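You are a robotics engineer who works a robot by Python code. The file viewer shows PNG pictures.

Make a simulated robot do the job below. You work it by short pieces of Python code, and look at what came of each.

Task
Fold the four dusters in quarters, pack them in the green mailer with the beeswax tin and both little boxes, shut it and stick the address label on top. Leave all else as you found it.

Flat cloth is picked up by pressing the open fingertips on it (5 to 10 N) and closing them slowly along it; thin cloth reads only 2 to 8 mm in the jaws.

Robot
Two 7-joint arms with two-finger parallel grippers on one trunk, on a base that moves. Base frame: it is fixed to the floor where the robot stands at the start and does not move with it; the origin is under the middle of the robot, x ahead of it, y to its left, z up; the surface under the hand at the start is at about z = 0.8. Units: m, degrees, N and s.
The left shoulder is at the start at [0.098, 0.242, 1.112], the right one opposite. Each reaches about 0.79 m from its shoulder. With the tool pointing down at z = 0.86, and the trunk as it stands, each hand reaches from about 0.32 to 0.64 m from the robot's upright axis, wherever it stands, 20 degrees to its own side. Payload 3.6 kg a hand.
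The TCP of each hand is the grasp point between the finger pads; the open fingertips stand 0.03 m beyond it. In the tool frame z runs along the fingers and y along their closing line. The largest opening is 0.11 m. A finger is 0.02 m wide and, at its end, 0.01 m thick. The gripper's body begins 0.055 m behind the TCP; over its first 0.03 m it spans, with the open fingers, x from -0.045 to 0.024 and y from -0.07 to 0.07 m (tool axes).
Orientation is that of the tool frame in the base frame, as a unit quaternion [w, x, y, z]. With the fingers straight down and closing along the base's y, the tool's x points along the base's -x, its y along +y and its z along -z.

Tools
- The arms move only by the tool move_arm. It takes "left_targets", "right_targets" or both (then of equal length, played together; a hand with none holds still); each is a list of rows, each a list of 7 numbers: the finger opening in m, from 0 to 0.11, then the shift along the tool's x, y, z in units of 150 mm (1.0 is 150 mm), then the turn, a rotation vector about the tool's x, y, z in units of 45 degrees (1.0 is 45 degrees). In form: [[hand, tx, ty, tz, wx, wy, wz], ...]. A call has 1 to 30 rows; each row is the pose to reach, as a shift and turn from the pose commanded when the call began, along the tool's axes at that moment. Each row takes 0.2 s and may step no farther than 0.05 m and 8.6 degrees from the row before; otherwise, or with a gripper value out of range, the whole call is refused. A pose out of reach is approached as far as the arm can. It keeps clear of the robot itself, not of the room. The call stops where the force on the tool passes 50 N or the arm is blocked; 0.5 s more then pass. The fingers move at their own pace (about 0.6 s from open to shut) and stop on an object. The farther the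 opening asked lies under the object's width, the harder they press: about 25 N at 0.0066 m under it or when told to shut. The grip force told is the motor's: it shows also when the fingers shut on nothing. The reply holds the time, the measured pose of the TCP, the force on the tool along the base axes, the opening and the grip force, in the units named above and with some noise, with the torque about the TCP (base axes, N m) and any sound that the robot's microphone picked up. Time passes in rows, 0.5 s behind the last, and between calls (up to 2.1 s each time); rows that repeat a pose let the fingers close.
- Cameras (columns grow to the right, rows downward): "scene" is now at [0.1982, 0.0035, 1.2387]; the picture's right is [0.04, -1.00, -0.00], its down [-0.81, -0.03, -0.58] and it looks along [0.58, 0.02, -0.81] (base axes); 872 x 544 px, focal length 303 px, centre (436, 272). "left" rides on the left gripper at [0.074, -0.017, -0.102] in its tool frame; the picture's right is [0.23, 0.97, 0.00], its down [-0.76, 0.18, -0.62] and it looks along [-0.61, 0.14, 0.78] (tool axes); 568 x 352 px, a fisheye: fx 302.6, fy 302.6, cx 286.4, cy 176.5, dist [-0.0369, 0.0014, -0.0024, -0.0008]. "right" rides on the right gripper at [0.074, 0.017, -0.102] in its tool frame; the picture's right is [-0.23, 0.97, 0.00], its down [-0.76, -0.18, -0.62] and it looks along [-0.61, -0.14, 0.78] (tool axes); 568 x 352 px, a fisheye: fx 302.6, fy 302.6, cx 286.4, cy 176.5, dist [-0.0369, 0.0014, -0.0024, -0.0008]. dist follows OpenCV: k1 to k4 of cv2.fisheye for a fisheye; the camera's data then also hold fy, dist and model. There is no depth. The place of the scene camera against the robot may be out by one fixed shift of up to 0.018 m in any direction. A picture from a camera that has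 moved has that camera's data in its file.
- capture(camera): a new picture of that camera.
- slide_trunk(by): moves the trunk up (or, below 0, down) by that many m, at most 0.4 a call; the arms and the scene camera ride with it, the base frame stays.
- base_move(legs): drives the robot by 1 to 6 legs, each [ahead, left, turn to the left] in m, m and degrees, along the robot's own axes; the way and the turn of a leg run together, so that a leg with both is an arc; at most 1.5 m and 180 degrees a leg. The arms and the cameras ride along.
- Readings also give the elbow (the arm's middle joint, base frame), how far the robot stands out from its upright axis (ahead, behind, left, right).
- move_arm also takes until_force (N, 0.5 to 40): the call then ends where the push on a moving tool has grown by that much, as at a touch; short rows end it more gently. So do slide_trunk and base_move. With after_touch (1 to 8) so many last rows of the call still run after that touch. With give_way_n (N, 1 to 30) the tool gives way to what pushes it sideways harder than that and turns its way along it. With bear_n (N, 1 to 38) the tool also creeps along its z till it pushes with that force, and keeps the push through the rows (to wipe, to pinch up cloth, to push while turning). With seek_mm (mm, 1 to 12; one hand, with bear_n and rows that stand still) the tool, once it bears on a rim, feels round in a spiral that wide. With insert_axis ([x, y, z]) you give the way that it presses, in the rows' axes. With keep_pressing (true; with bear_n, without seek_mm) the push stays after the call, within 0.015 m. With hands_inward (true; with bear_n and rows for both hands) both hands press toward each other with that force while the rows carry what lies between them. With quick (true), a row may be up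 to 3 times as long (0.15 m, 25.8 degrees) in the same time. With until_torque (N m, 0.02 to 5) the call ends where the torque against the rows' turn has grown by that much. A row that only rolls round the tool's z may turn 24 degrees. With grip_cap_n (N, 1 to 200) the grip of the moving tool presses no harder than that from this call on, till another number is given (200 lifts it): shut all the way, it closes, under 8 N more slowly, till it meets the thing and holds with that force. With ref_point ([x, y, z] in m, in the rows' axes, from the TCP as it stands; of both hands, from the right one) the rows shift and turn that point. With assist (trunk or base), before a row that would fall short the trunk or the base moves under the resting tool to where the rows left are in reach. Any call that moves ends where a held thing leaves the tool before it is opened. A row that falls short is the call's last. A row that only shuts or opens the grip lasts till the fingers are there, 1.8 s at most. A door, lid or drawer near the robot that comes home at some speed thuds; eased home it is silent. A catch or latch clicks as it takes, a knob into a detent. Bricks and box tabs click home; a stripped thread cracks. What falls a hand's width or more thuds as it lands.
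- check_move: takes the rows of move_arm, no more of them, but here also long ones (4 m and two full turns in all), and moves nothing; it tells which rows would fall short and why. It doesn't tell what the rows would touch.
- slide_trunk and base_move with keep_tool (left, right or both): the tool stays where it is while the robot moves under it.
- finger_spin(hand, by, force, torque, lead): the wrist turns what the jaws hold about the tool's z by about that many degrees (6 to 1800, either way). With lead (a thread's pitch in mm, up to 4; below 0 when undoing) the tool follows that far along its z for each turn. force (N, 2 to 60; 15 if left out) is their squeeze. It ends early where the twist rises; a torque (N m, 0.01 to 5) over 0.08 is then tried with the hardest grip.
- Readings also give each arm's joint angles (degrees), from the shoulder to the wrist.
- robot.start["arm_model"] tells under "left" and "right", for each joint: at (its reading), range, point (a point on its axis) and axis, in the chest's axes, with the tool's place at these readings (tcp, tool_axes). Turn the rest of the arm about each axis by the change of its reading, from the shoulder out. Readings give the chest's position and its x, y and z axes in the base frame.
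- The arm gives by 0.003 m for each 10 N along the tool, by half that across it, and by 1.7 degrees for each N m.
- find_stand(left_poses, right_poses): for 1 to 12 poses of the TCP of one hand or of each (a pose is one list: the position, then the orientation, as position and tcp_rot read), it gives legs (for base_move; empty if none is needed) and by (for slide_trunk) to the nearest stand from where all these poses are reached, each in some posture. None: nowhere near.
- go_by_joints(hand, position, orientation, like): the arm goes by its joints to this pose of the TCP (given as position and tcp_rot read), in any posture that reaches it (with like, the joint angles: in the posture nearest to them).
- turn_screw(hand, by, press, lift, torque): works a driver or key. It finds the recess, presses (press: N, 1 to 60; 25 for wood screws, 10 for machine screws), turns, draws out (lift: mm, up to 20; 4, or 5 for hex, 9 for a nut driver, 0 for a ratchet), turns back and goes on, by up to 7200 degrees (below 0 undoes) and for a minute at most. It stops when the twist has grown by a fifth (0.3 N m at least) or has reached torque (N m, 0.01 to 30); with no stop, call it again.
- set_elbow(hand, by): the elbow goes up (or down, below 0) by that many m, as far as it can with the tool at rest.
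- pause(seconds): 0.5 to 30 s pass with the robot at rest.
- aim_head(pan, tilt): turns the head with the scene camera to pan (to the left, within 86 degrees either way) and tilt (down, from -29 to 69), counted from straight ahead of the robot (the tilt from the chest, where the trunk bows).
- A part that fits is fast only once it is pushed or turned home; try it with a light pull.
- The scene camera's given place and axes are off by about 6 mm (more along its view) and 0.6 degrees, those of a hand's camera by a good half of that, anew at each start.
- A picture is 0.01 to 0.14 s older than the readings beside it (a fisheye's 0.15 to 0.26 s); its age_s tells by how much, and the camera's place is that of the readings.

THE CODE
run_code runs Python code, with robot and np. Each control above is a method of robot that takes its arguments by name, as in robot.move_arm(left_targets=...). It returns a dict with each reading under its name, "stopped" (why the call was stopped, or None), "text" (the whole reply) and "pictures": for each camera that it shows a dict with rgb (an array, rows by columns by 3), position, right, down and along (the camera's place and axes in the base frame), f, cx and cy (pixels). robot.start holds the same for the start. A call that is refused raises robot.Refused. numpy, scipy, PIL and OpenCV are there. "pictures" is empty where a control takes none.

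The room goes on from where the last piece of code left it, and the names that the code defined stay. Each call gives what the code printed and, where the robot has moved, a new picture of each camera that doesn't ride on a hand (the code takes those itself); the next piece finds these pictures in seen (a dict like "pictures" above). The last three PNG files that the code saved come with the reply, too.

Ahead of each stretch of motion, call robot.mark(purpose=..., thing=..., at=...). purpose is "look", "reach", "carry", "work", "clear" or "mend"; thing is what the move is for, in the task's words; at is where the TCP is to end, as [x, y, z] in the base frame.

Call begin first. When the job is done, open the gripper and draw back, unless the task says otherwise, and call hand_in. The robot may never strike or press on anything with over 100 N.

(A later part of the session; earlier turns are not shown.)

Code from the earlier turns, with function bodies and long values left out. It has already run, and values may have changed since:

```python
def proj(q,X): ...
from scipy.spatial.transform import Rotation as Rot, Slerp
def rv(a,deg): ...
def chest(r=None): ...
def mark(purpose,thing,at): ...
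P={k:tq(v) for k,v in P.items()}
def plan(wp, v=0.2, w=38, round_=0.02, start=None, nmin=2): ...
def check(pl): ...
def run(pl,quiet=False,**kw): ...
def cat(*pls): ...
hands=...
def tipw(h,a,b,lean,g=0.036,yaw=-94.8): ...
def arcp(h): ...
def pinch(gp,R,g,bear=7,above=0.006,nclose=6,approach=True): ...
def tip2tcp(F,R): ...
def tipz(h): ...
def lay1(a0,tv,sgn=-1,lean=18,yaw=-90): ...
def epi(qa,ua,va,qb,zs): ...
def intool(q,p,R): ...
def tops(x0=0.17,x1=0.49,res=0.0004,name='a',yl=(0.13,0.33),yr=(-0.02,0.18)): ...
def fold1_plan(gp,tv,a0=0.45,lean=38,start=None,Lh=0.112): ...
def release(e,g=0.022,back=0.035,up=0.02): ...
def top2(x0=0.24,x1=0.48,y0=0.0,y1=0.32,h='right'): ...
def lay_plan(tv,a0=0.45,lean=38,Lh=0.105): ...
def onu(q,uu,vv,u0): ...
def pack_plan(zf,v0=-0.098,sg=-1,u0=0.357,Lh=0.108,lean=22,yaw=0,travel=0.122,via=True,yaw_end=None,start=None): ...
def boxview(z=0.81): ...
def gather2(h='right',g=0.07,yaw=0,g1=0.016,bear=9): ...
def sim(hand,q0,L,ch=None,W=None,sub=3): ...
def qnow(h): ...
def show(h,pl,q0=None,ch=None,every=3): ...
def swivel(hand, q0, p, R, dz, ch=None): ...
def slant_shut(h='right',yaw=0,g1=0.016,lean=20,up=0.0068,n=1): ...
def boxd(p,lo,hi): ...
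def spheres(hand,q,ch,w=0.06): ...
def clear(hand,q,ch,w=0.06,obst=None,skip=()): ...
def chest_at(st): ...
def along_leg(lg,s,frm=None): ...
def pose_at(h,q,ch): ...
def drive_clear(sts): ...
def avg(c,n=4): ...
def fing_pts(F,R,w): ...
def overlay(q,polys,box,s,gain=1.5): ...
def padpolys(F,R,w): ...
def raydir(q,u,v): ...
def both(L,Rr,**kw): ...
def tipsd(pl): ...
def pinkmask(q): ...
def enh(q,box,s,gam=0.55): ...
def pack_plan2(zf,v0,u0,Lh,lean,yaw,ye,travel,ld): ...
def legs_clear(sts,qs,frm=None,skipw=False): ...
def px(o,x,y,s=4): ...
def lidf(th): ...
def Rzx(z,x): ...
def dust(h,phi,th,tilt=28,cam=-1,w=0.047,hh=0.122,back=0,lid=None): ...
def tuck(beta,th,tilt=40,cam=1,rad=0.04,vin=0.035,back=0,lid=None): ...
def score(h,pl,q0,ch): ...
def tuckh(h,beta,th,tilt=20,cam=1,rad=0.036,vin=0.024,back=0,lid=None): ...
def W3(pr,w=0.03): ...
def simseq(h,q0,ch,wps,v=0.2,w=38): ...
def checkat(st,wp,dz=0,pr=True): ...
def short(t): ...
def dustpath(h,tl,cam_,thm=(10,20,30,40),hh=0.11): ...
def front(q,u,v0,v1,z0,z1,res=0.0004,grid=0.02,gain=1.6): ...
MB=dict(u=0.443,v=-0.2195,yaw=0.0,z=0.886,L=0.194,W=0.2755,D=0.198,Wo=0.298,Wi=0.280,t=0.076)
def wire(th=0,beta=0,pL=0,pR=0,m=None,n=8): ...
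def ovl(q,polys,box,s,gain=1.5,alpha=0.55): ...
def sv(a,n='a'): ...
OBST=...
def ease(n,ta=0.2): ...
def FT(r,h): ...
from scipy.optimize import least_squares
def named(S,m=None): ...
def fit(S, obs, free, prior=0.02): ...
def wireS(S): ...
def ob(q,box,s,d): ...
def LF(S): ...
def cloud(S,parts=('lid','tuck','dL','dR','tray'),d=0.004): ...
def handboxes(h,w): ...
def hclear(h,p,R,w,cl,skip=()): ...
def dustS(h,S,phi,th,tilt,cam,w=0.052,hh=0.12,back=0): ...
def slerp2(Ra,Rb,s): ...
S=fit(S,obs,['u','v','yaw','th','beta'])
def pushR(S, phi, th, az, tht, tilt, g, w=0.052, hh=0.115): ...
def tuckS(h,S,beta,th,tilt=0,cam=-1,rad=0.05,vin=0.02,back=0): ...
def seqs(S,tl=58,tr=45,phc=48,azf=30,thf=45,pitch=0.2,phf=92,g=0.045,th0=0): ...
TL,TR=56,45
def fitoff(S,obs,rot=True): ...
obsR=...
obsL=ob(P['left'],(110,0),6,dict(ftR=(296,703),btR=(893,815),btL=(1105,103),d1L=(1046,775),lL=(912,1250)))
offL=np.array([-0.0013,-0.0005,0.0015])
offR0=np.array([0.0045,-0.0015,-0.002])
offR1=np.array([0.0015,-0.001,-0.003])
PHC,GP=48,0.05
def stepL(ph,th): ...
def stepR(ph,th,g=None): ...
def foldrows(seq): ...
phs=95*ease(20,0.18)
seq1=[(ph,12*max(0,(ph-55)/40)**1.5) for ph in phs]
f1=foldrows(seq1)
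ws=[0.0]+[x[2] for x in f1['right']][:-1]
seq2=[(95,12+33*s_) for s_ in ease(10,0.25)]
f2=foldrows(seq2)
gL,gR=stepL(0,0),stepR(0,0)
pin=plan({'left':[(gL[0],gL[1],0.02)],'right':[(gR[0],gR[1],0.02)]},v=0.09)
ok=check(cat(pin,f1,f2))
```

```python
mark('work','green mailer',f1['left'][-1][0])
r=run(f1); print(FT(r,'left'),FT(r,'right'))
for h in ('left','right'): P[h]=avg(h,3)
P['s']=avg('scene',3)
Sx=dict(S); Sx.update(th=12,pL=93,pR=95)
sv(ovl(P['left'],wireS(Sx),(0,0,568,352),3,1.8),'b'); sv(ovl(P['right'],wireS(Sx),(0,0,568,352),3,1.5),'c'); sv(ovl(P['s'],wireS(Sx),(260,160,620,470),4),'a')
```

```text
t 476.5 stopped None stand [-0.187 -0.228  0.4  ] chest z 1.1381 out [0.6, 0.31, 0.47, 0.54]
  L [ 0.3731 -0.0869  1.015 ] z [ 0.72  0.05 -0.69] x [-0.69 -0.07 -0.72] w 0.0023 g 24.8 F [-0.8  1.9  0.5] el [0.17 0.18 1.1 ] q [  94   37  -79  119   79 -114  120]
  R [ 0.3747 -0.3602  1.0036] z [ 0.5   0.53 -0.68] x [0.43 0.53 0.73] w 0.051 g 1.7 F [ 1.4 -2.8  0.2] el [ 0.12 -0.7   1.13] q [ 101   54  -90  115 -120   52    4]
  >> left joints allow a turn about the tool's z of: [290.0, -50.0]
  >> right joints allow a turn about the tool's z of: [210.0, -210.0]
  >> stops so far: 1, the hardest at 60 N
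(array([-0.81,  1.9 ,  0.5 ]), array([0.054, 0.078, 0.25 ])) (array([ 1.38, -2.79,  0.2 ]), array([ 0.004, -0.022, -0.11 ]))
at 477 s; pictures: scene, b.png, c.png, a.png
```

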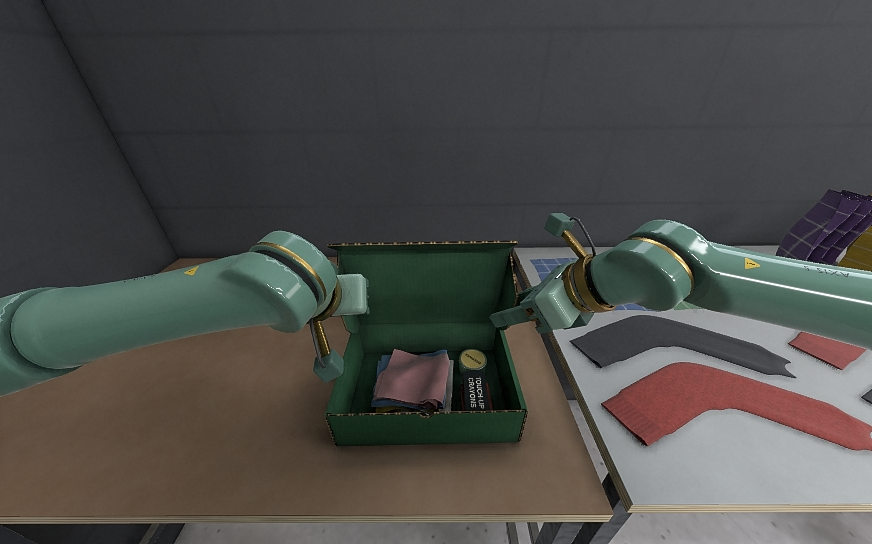

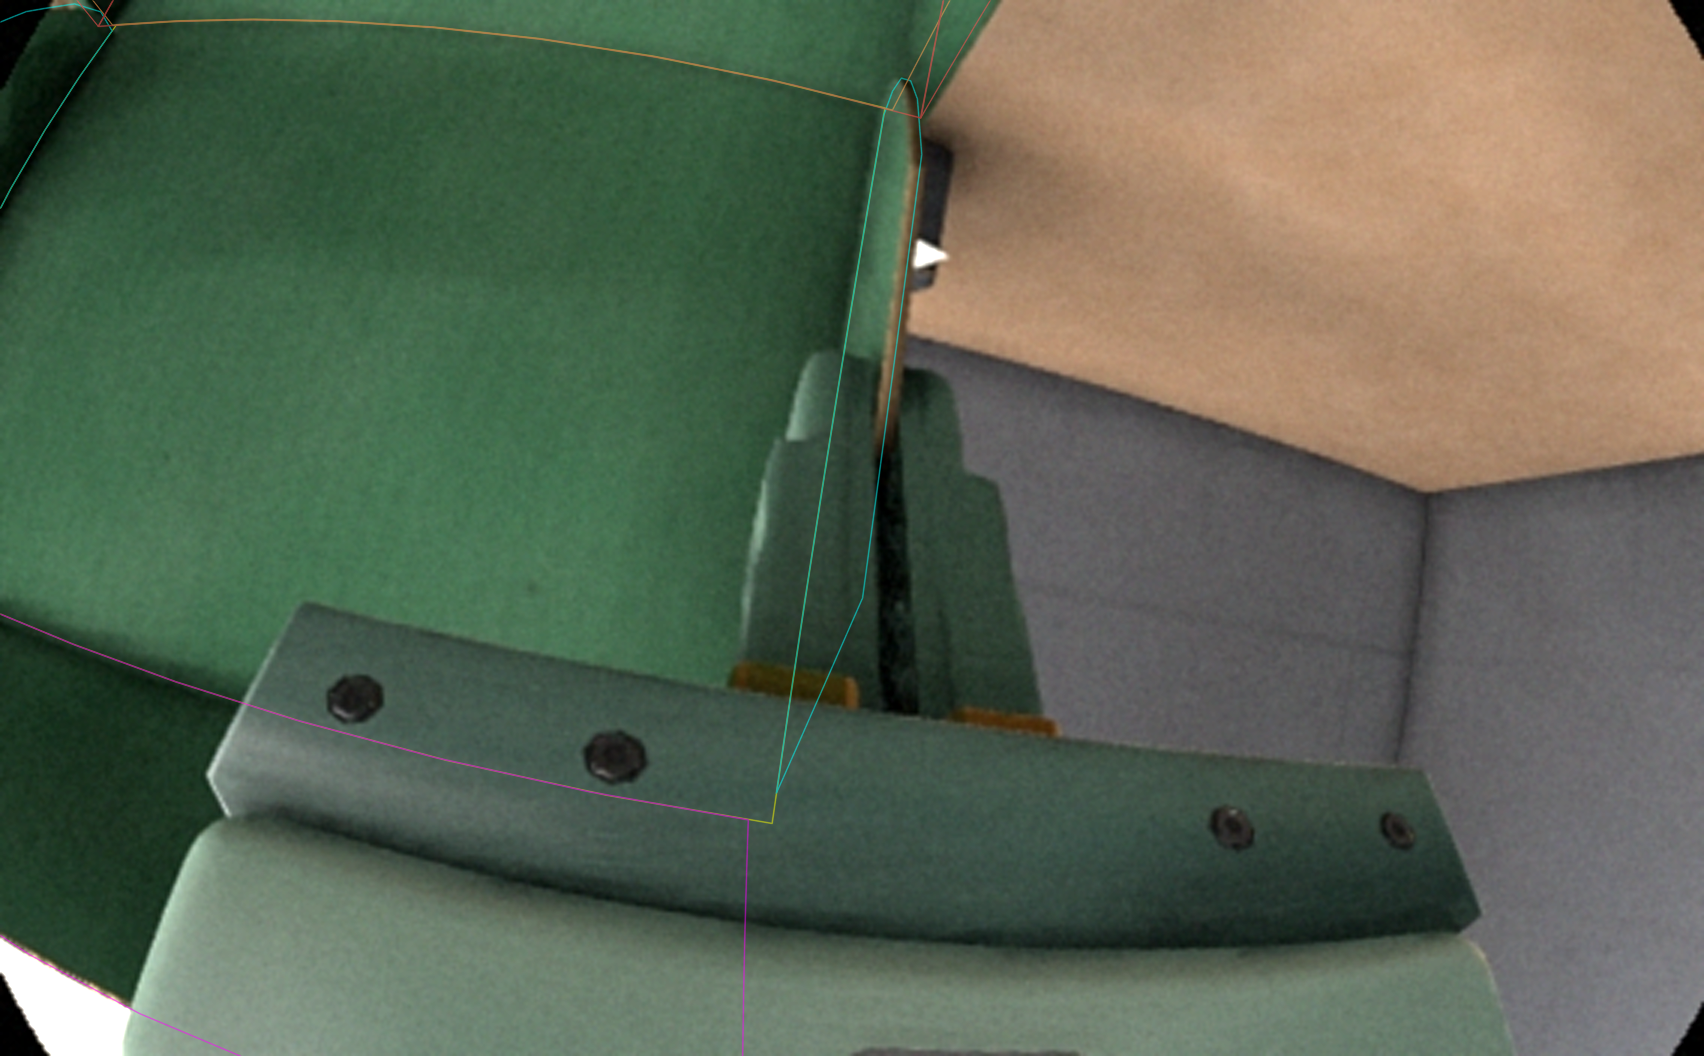

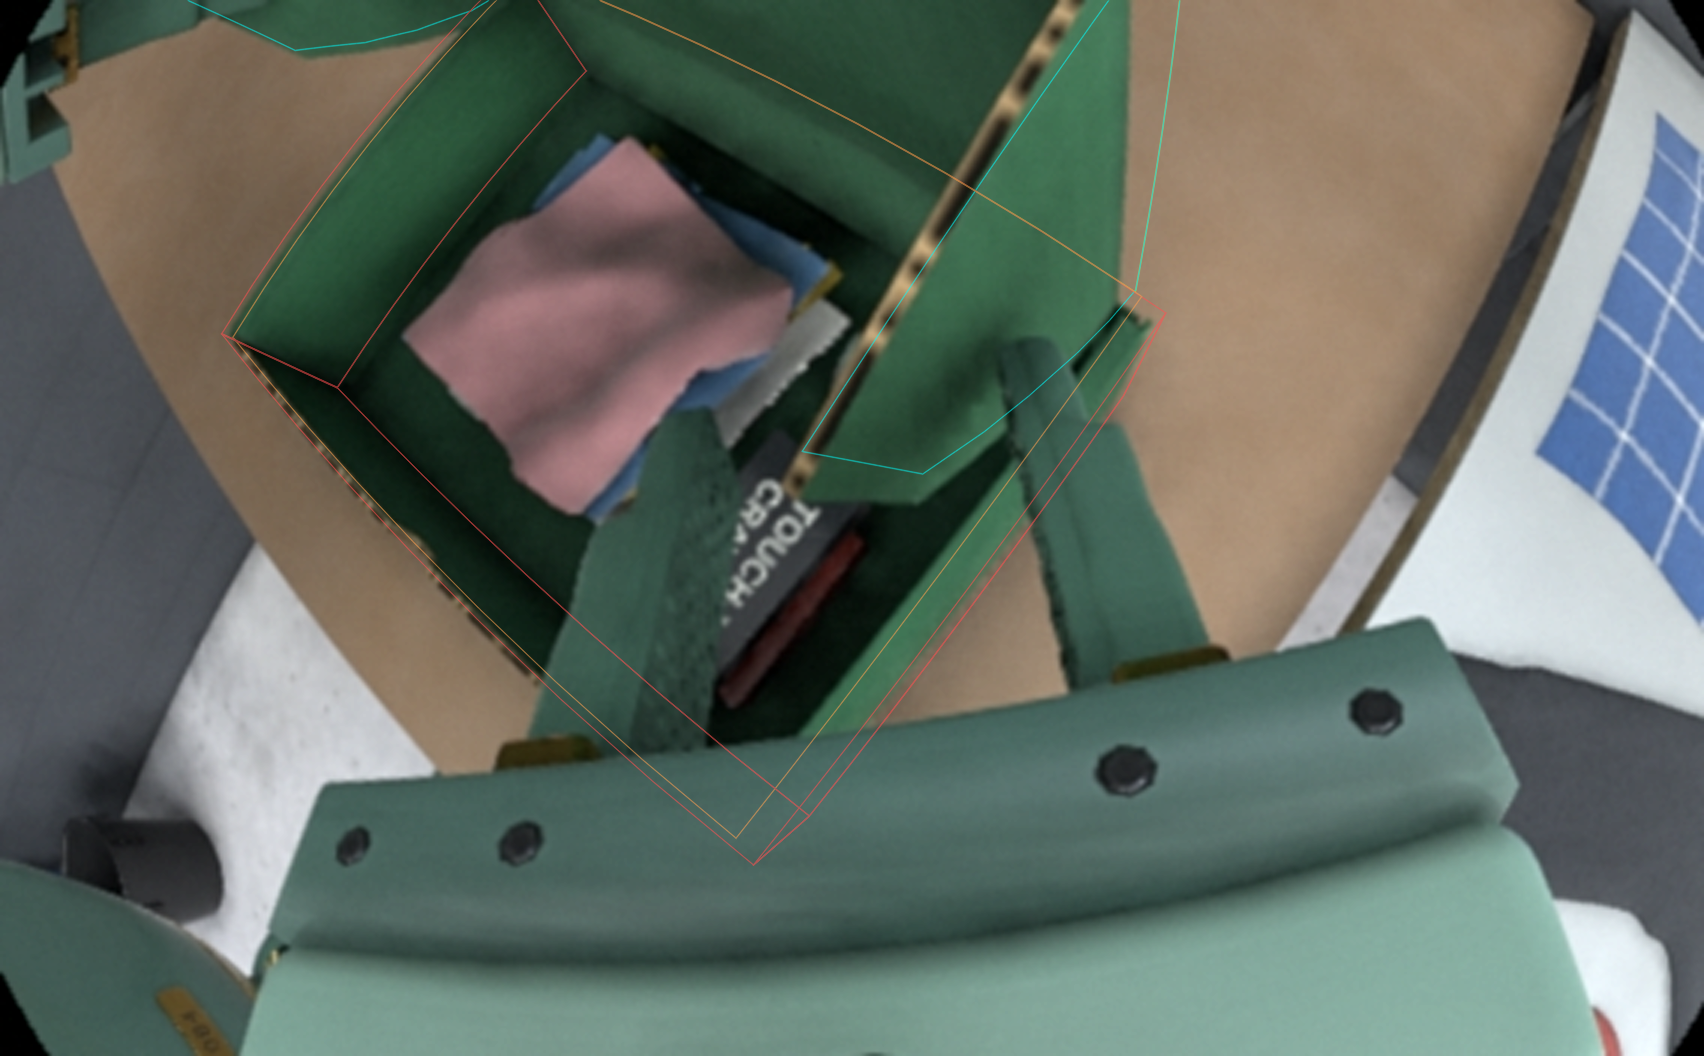

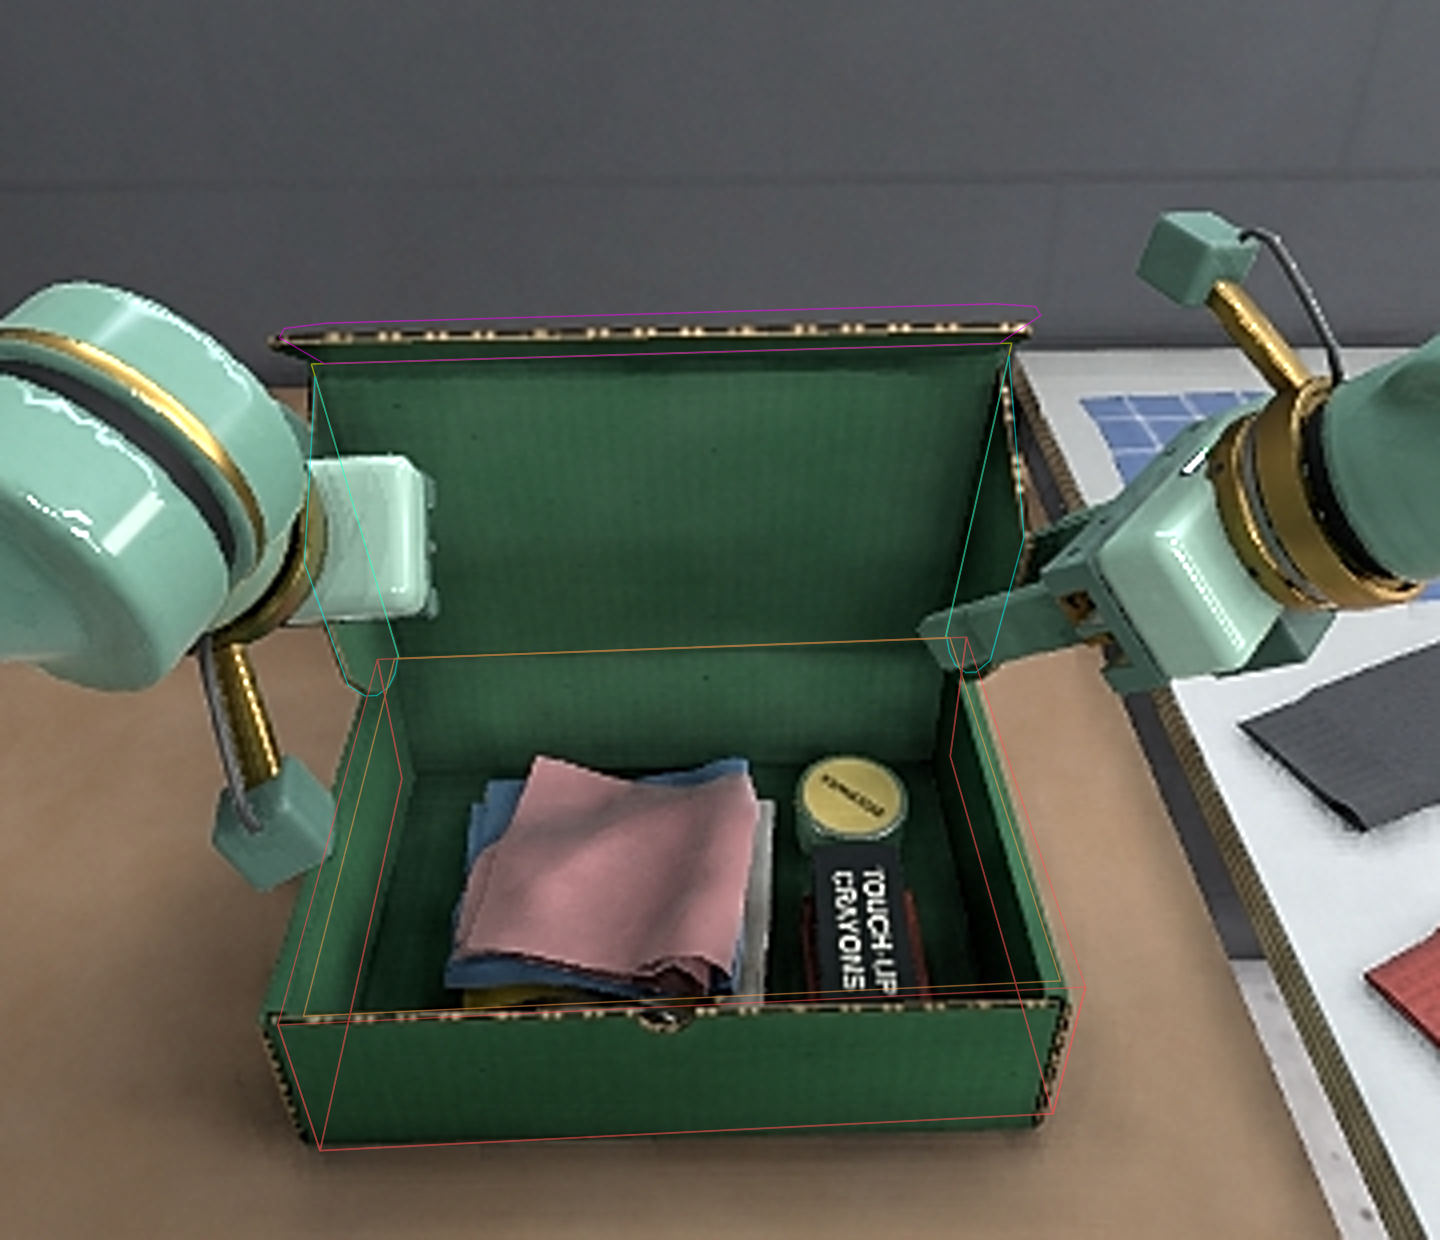

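```python
def shiftq(q,off): q=dict(q); q['position']=np.array(q['position'])-off; return q
qR=shiftq(P['right'],offR1)
obs=ob(P['s'],(260,160),4,dict(ftL=(262,1015),ftR=(1070,998),fbL=(305,1143),fbR=(1040,1125)))
obs+=ob(qR,(0,0),3,dict(btR=(1152,325),hR=(1120,303),d1R=(793,492),d2R=(920,503),d2L=(305,60)))
obs+=ob(P['left'],(0,0),3,dict(btL=(925,122),hL=(878,108)))
S1=fit(Sx,obs,['u','v','yaw','th','pR'])
S1['pL']=93+S['yaw']-S1['yaw']
sv(ovl(P['left'],wireS(S1),(240,0,360,160),8,1.8,0.4),'b'); sv(ovl(qR,wireS(S1),(240,0,420,250),6,1.5,0.4),'c'); sv(ovl(P['s'],wireS(S1),(310,230,550,460),6,1.6,0.4),'a')
```

```text
{'u': 0.4755, 'v': -0.216, 'yaw': 0.7352, 'th': 12.3049, 'beta': 40.3788, 'pL': 93, 'pR': 91.3075} res [-0.3  1.1  0.3  0.6 -0.2  0.5 -0.   0.5  1.  -0.1  1.8  0.1  0.3  0.7 -0.5 -1.5 -0.8 -4.6 -0.6  0.2  3.4  1.4]
at 477 s; pictures: b.png, c.png, a.png
```

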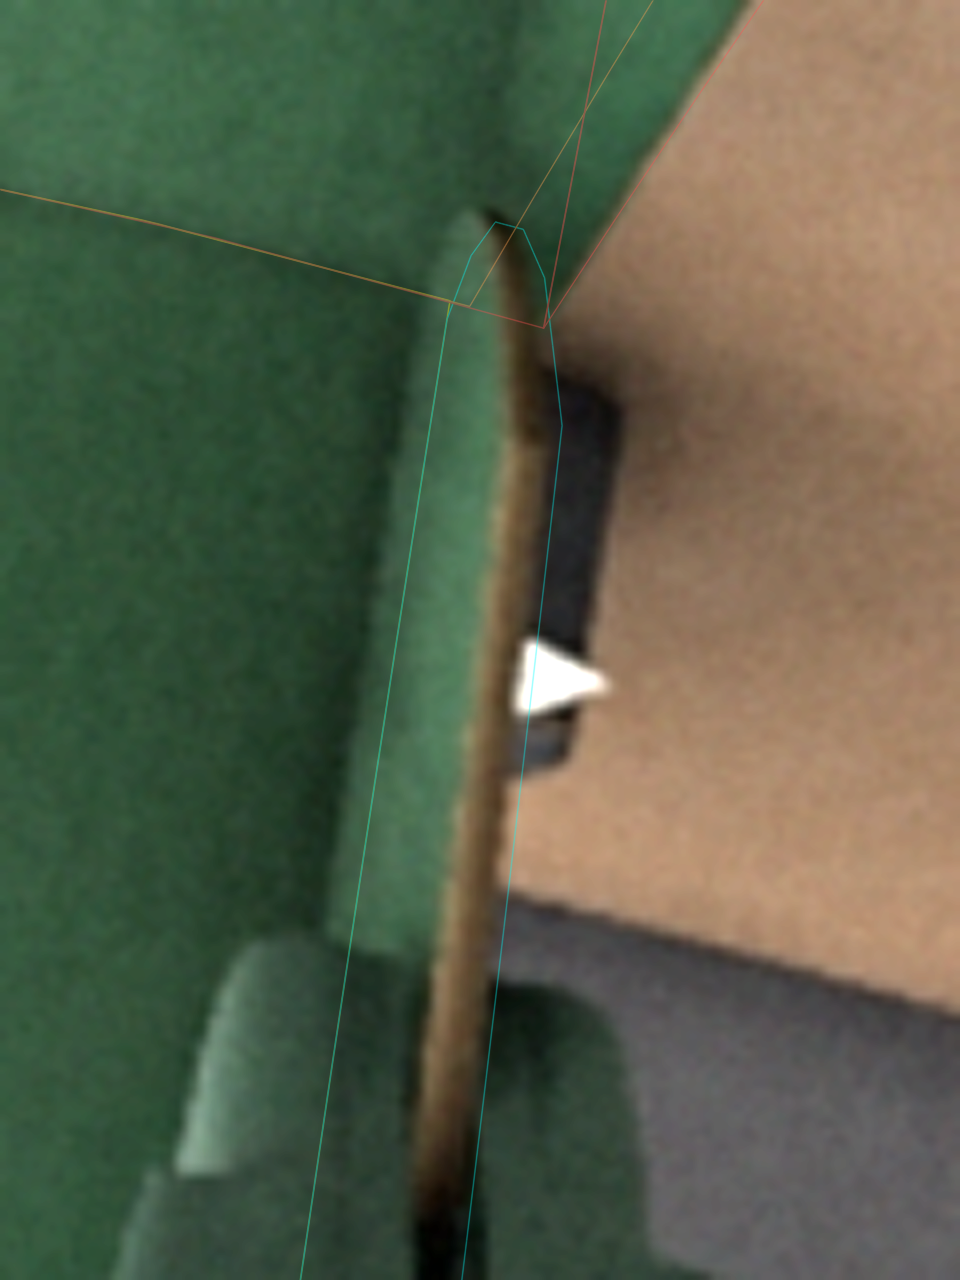

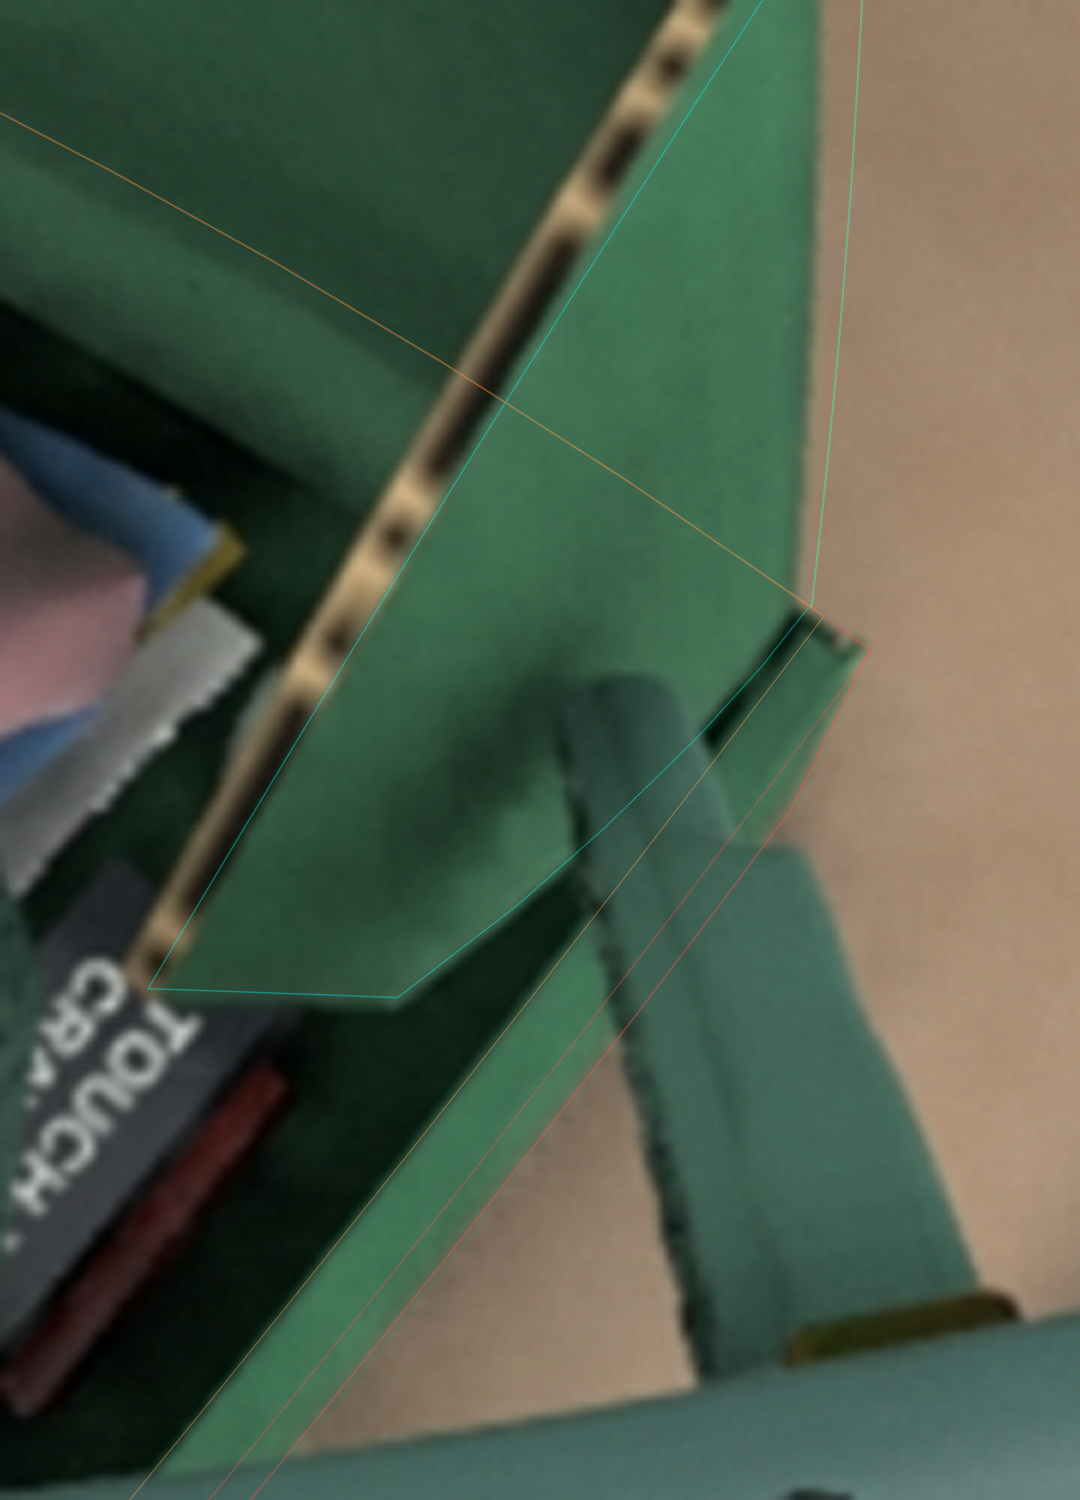

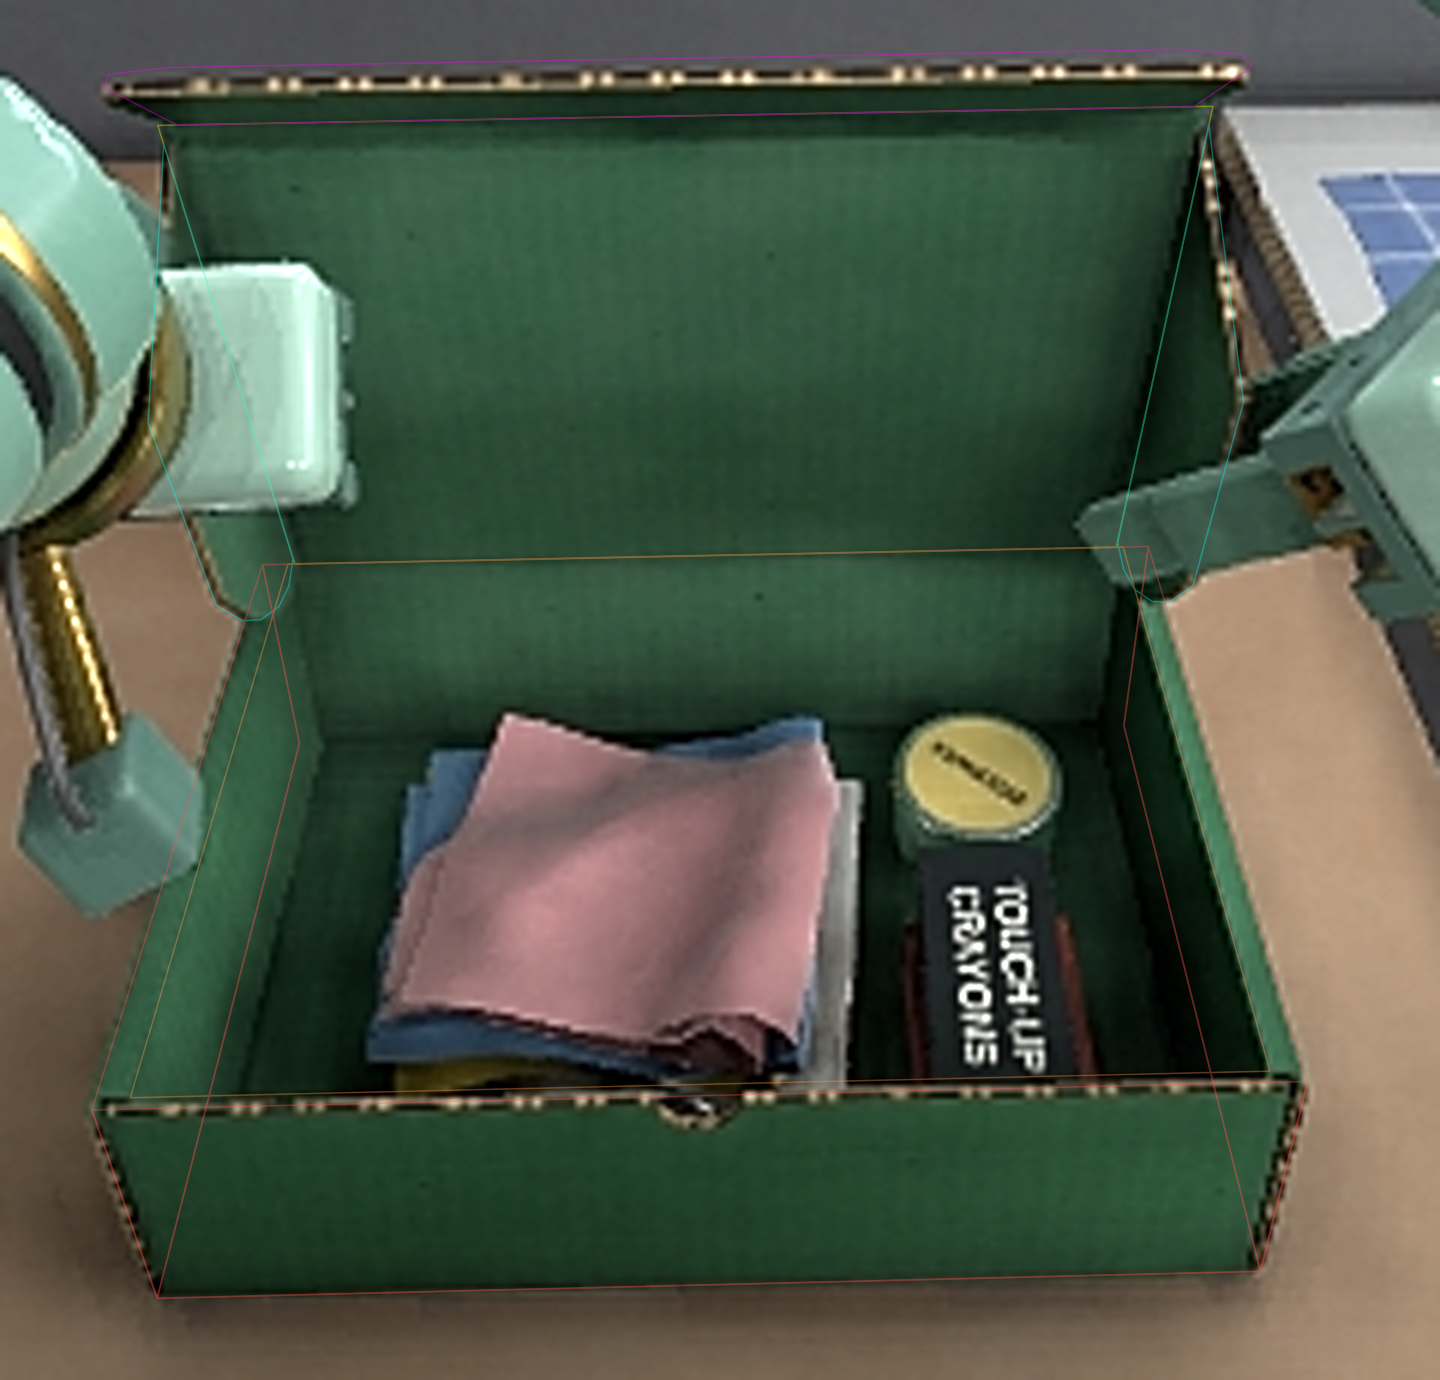

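```python
def hingerot(S,dth,off=np.zeros(3)):
    Rz,o=LF(S); ax=Rz@[0,-1,0]; return rv(ax,dth),o+[0,0,MB['z']]+off
print(rv([0,-1,0],30)@[0,0,1])
pl0,Rl0,_=f1['left'][-1]; pr0,Rr0,_=f1['right'][-1]
def contactR(R): # outer pad tip centre relative to TCP
    so=np.sign(R[:,1]@[0.3,-1,0]); return R@[0,so*GP/2,0.03]
nin=LF(S1)[0]@[0,1,0]
c0=pr0+contactR(Rr0); lead0=abs(Rr0[:,0]@nin)*0.009
rowsL=[];rowsR=[]
for s_ in ease(11,0.25):
    th=12+33*s_; Q,c=hingerot(S1,th-12,offL); rowsL.append((c+Q@(pl0-c),Q@Rl0,0.0))
    R=stepR(95,th)[1]; Q,c=hingerot(S1,th-12,offR1); cc=c+Q@(c0-c)+nin*(lead0-abs(R[:,0]@nin)*0.009+0.0015*min(1,s_*3)); rowsR.append((cc-contactR(R),R,GP))
f2={'left':rowsL,'right':rowsR}
Sx=dict(S1); Sx.update(th=45,beta=43); cl=cloud(Sx)
print(hclear('left',*rowsL[-1][:2],0.003,cl,[('dL','f+'),('dL','f-')]),hclear('right',*rowsR[-1],cl,[('dR','f+')]),rowsL[-1][0],rowsR[-1][0])
s,o=score('left',f2,qnow('left'),chest()); print(s,clear('left',o[-1][0],chest(),0.003,{'table':OBST['table']}))
if check(f2):
    mark('work','green mailer',rowsL[-1][0])
    r=run(f2); print(FT(r,'left'),FT(r,'right'))
    for h in ('left','right'): P[h]=avg(h,3)
    P['s']=avg('scene',3)
    sv(ovl(P['left'],wireS(Sx),(0,0,568,352),3,1.8,0.4),'b'); sv(ovl(shiftq(P['right'],offR1),wireS(Sx),(0,0,568,352),3,1.5,0.4),'c'); sv(ovl(P['s'],wireS(Sx),(260,200,620,480),4,1.5,0.4),'a')
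```

```text
[-0.5    0.     0.866]
(0.0244, 'tuck', 'bump') (0.0046, 'dR', 'f-u') [ 0.32   -0.0885  0.9404] [ 0.3293 -0.368   0.9446]
{'m': 11, 'j': 4, 'q6': 113, 'err': np.float64(0.0), 'step': 7, 'elz': np.float64(1.02)} (0.052, 'table', 'cam')
check: 11 rows every row is in reach
t 479.0 stopped None stand [-0.187 -0.228  0.4  ] chest z 1.137 out [0.56, 0.31, 0.48, 0.56]
  L [ 0.3196 -0.0891  0.9418] z [ 0.98  0.06 -0.18] x [-0.17 -0.06 -0.98] w 0.0023 g 24.6 F [-1.4 -0.3  4. ] el [0.14 0.19 1.02] q [  77   38 -101  131   22 -122  143]
  R [ 0.3302 -0.3691  0.9445] z [ 0.46  0.63 -0.63] x [0.19 0.62 0.76] w 0.0507 g 0.8 F [ 0.3 -2.   0. ] el [ 0.08 -0.73  1.11] q [  94   61  -95  121 -120   37   -7]
  >> left joints allow a turn about the tool's z of: [360.0, -130.0]
  >> right joints allow a turn about the tool's z of: [240.0, -240.0]
  >> stops so far: 1, the hardest at 60 N
(array([-1.44, -0.31,  4.  ]), array([ 0.057, -0.235,  0.38 ])) (array([ 0.27, -1.95,  0.  ]), array([-0.033,  0.03 , -0.13 ]))
at 479 s; pictures: scene, b.png, c.png, a.png
```

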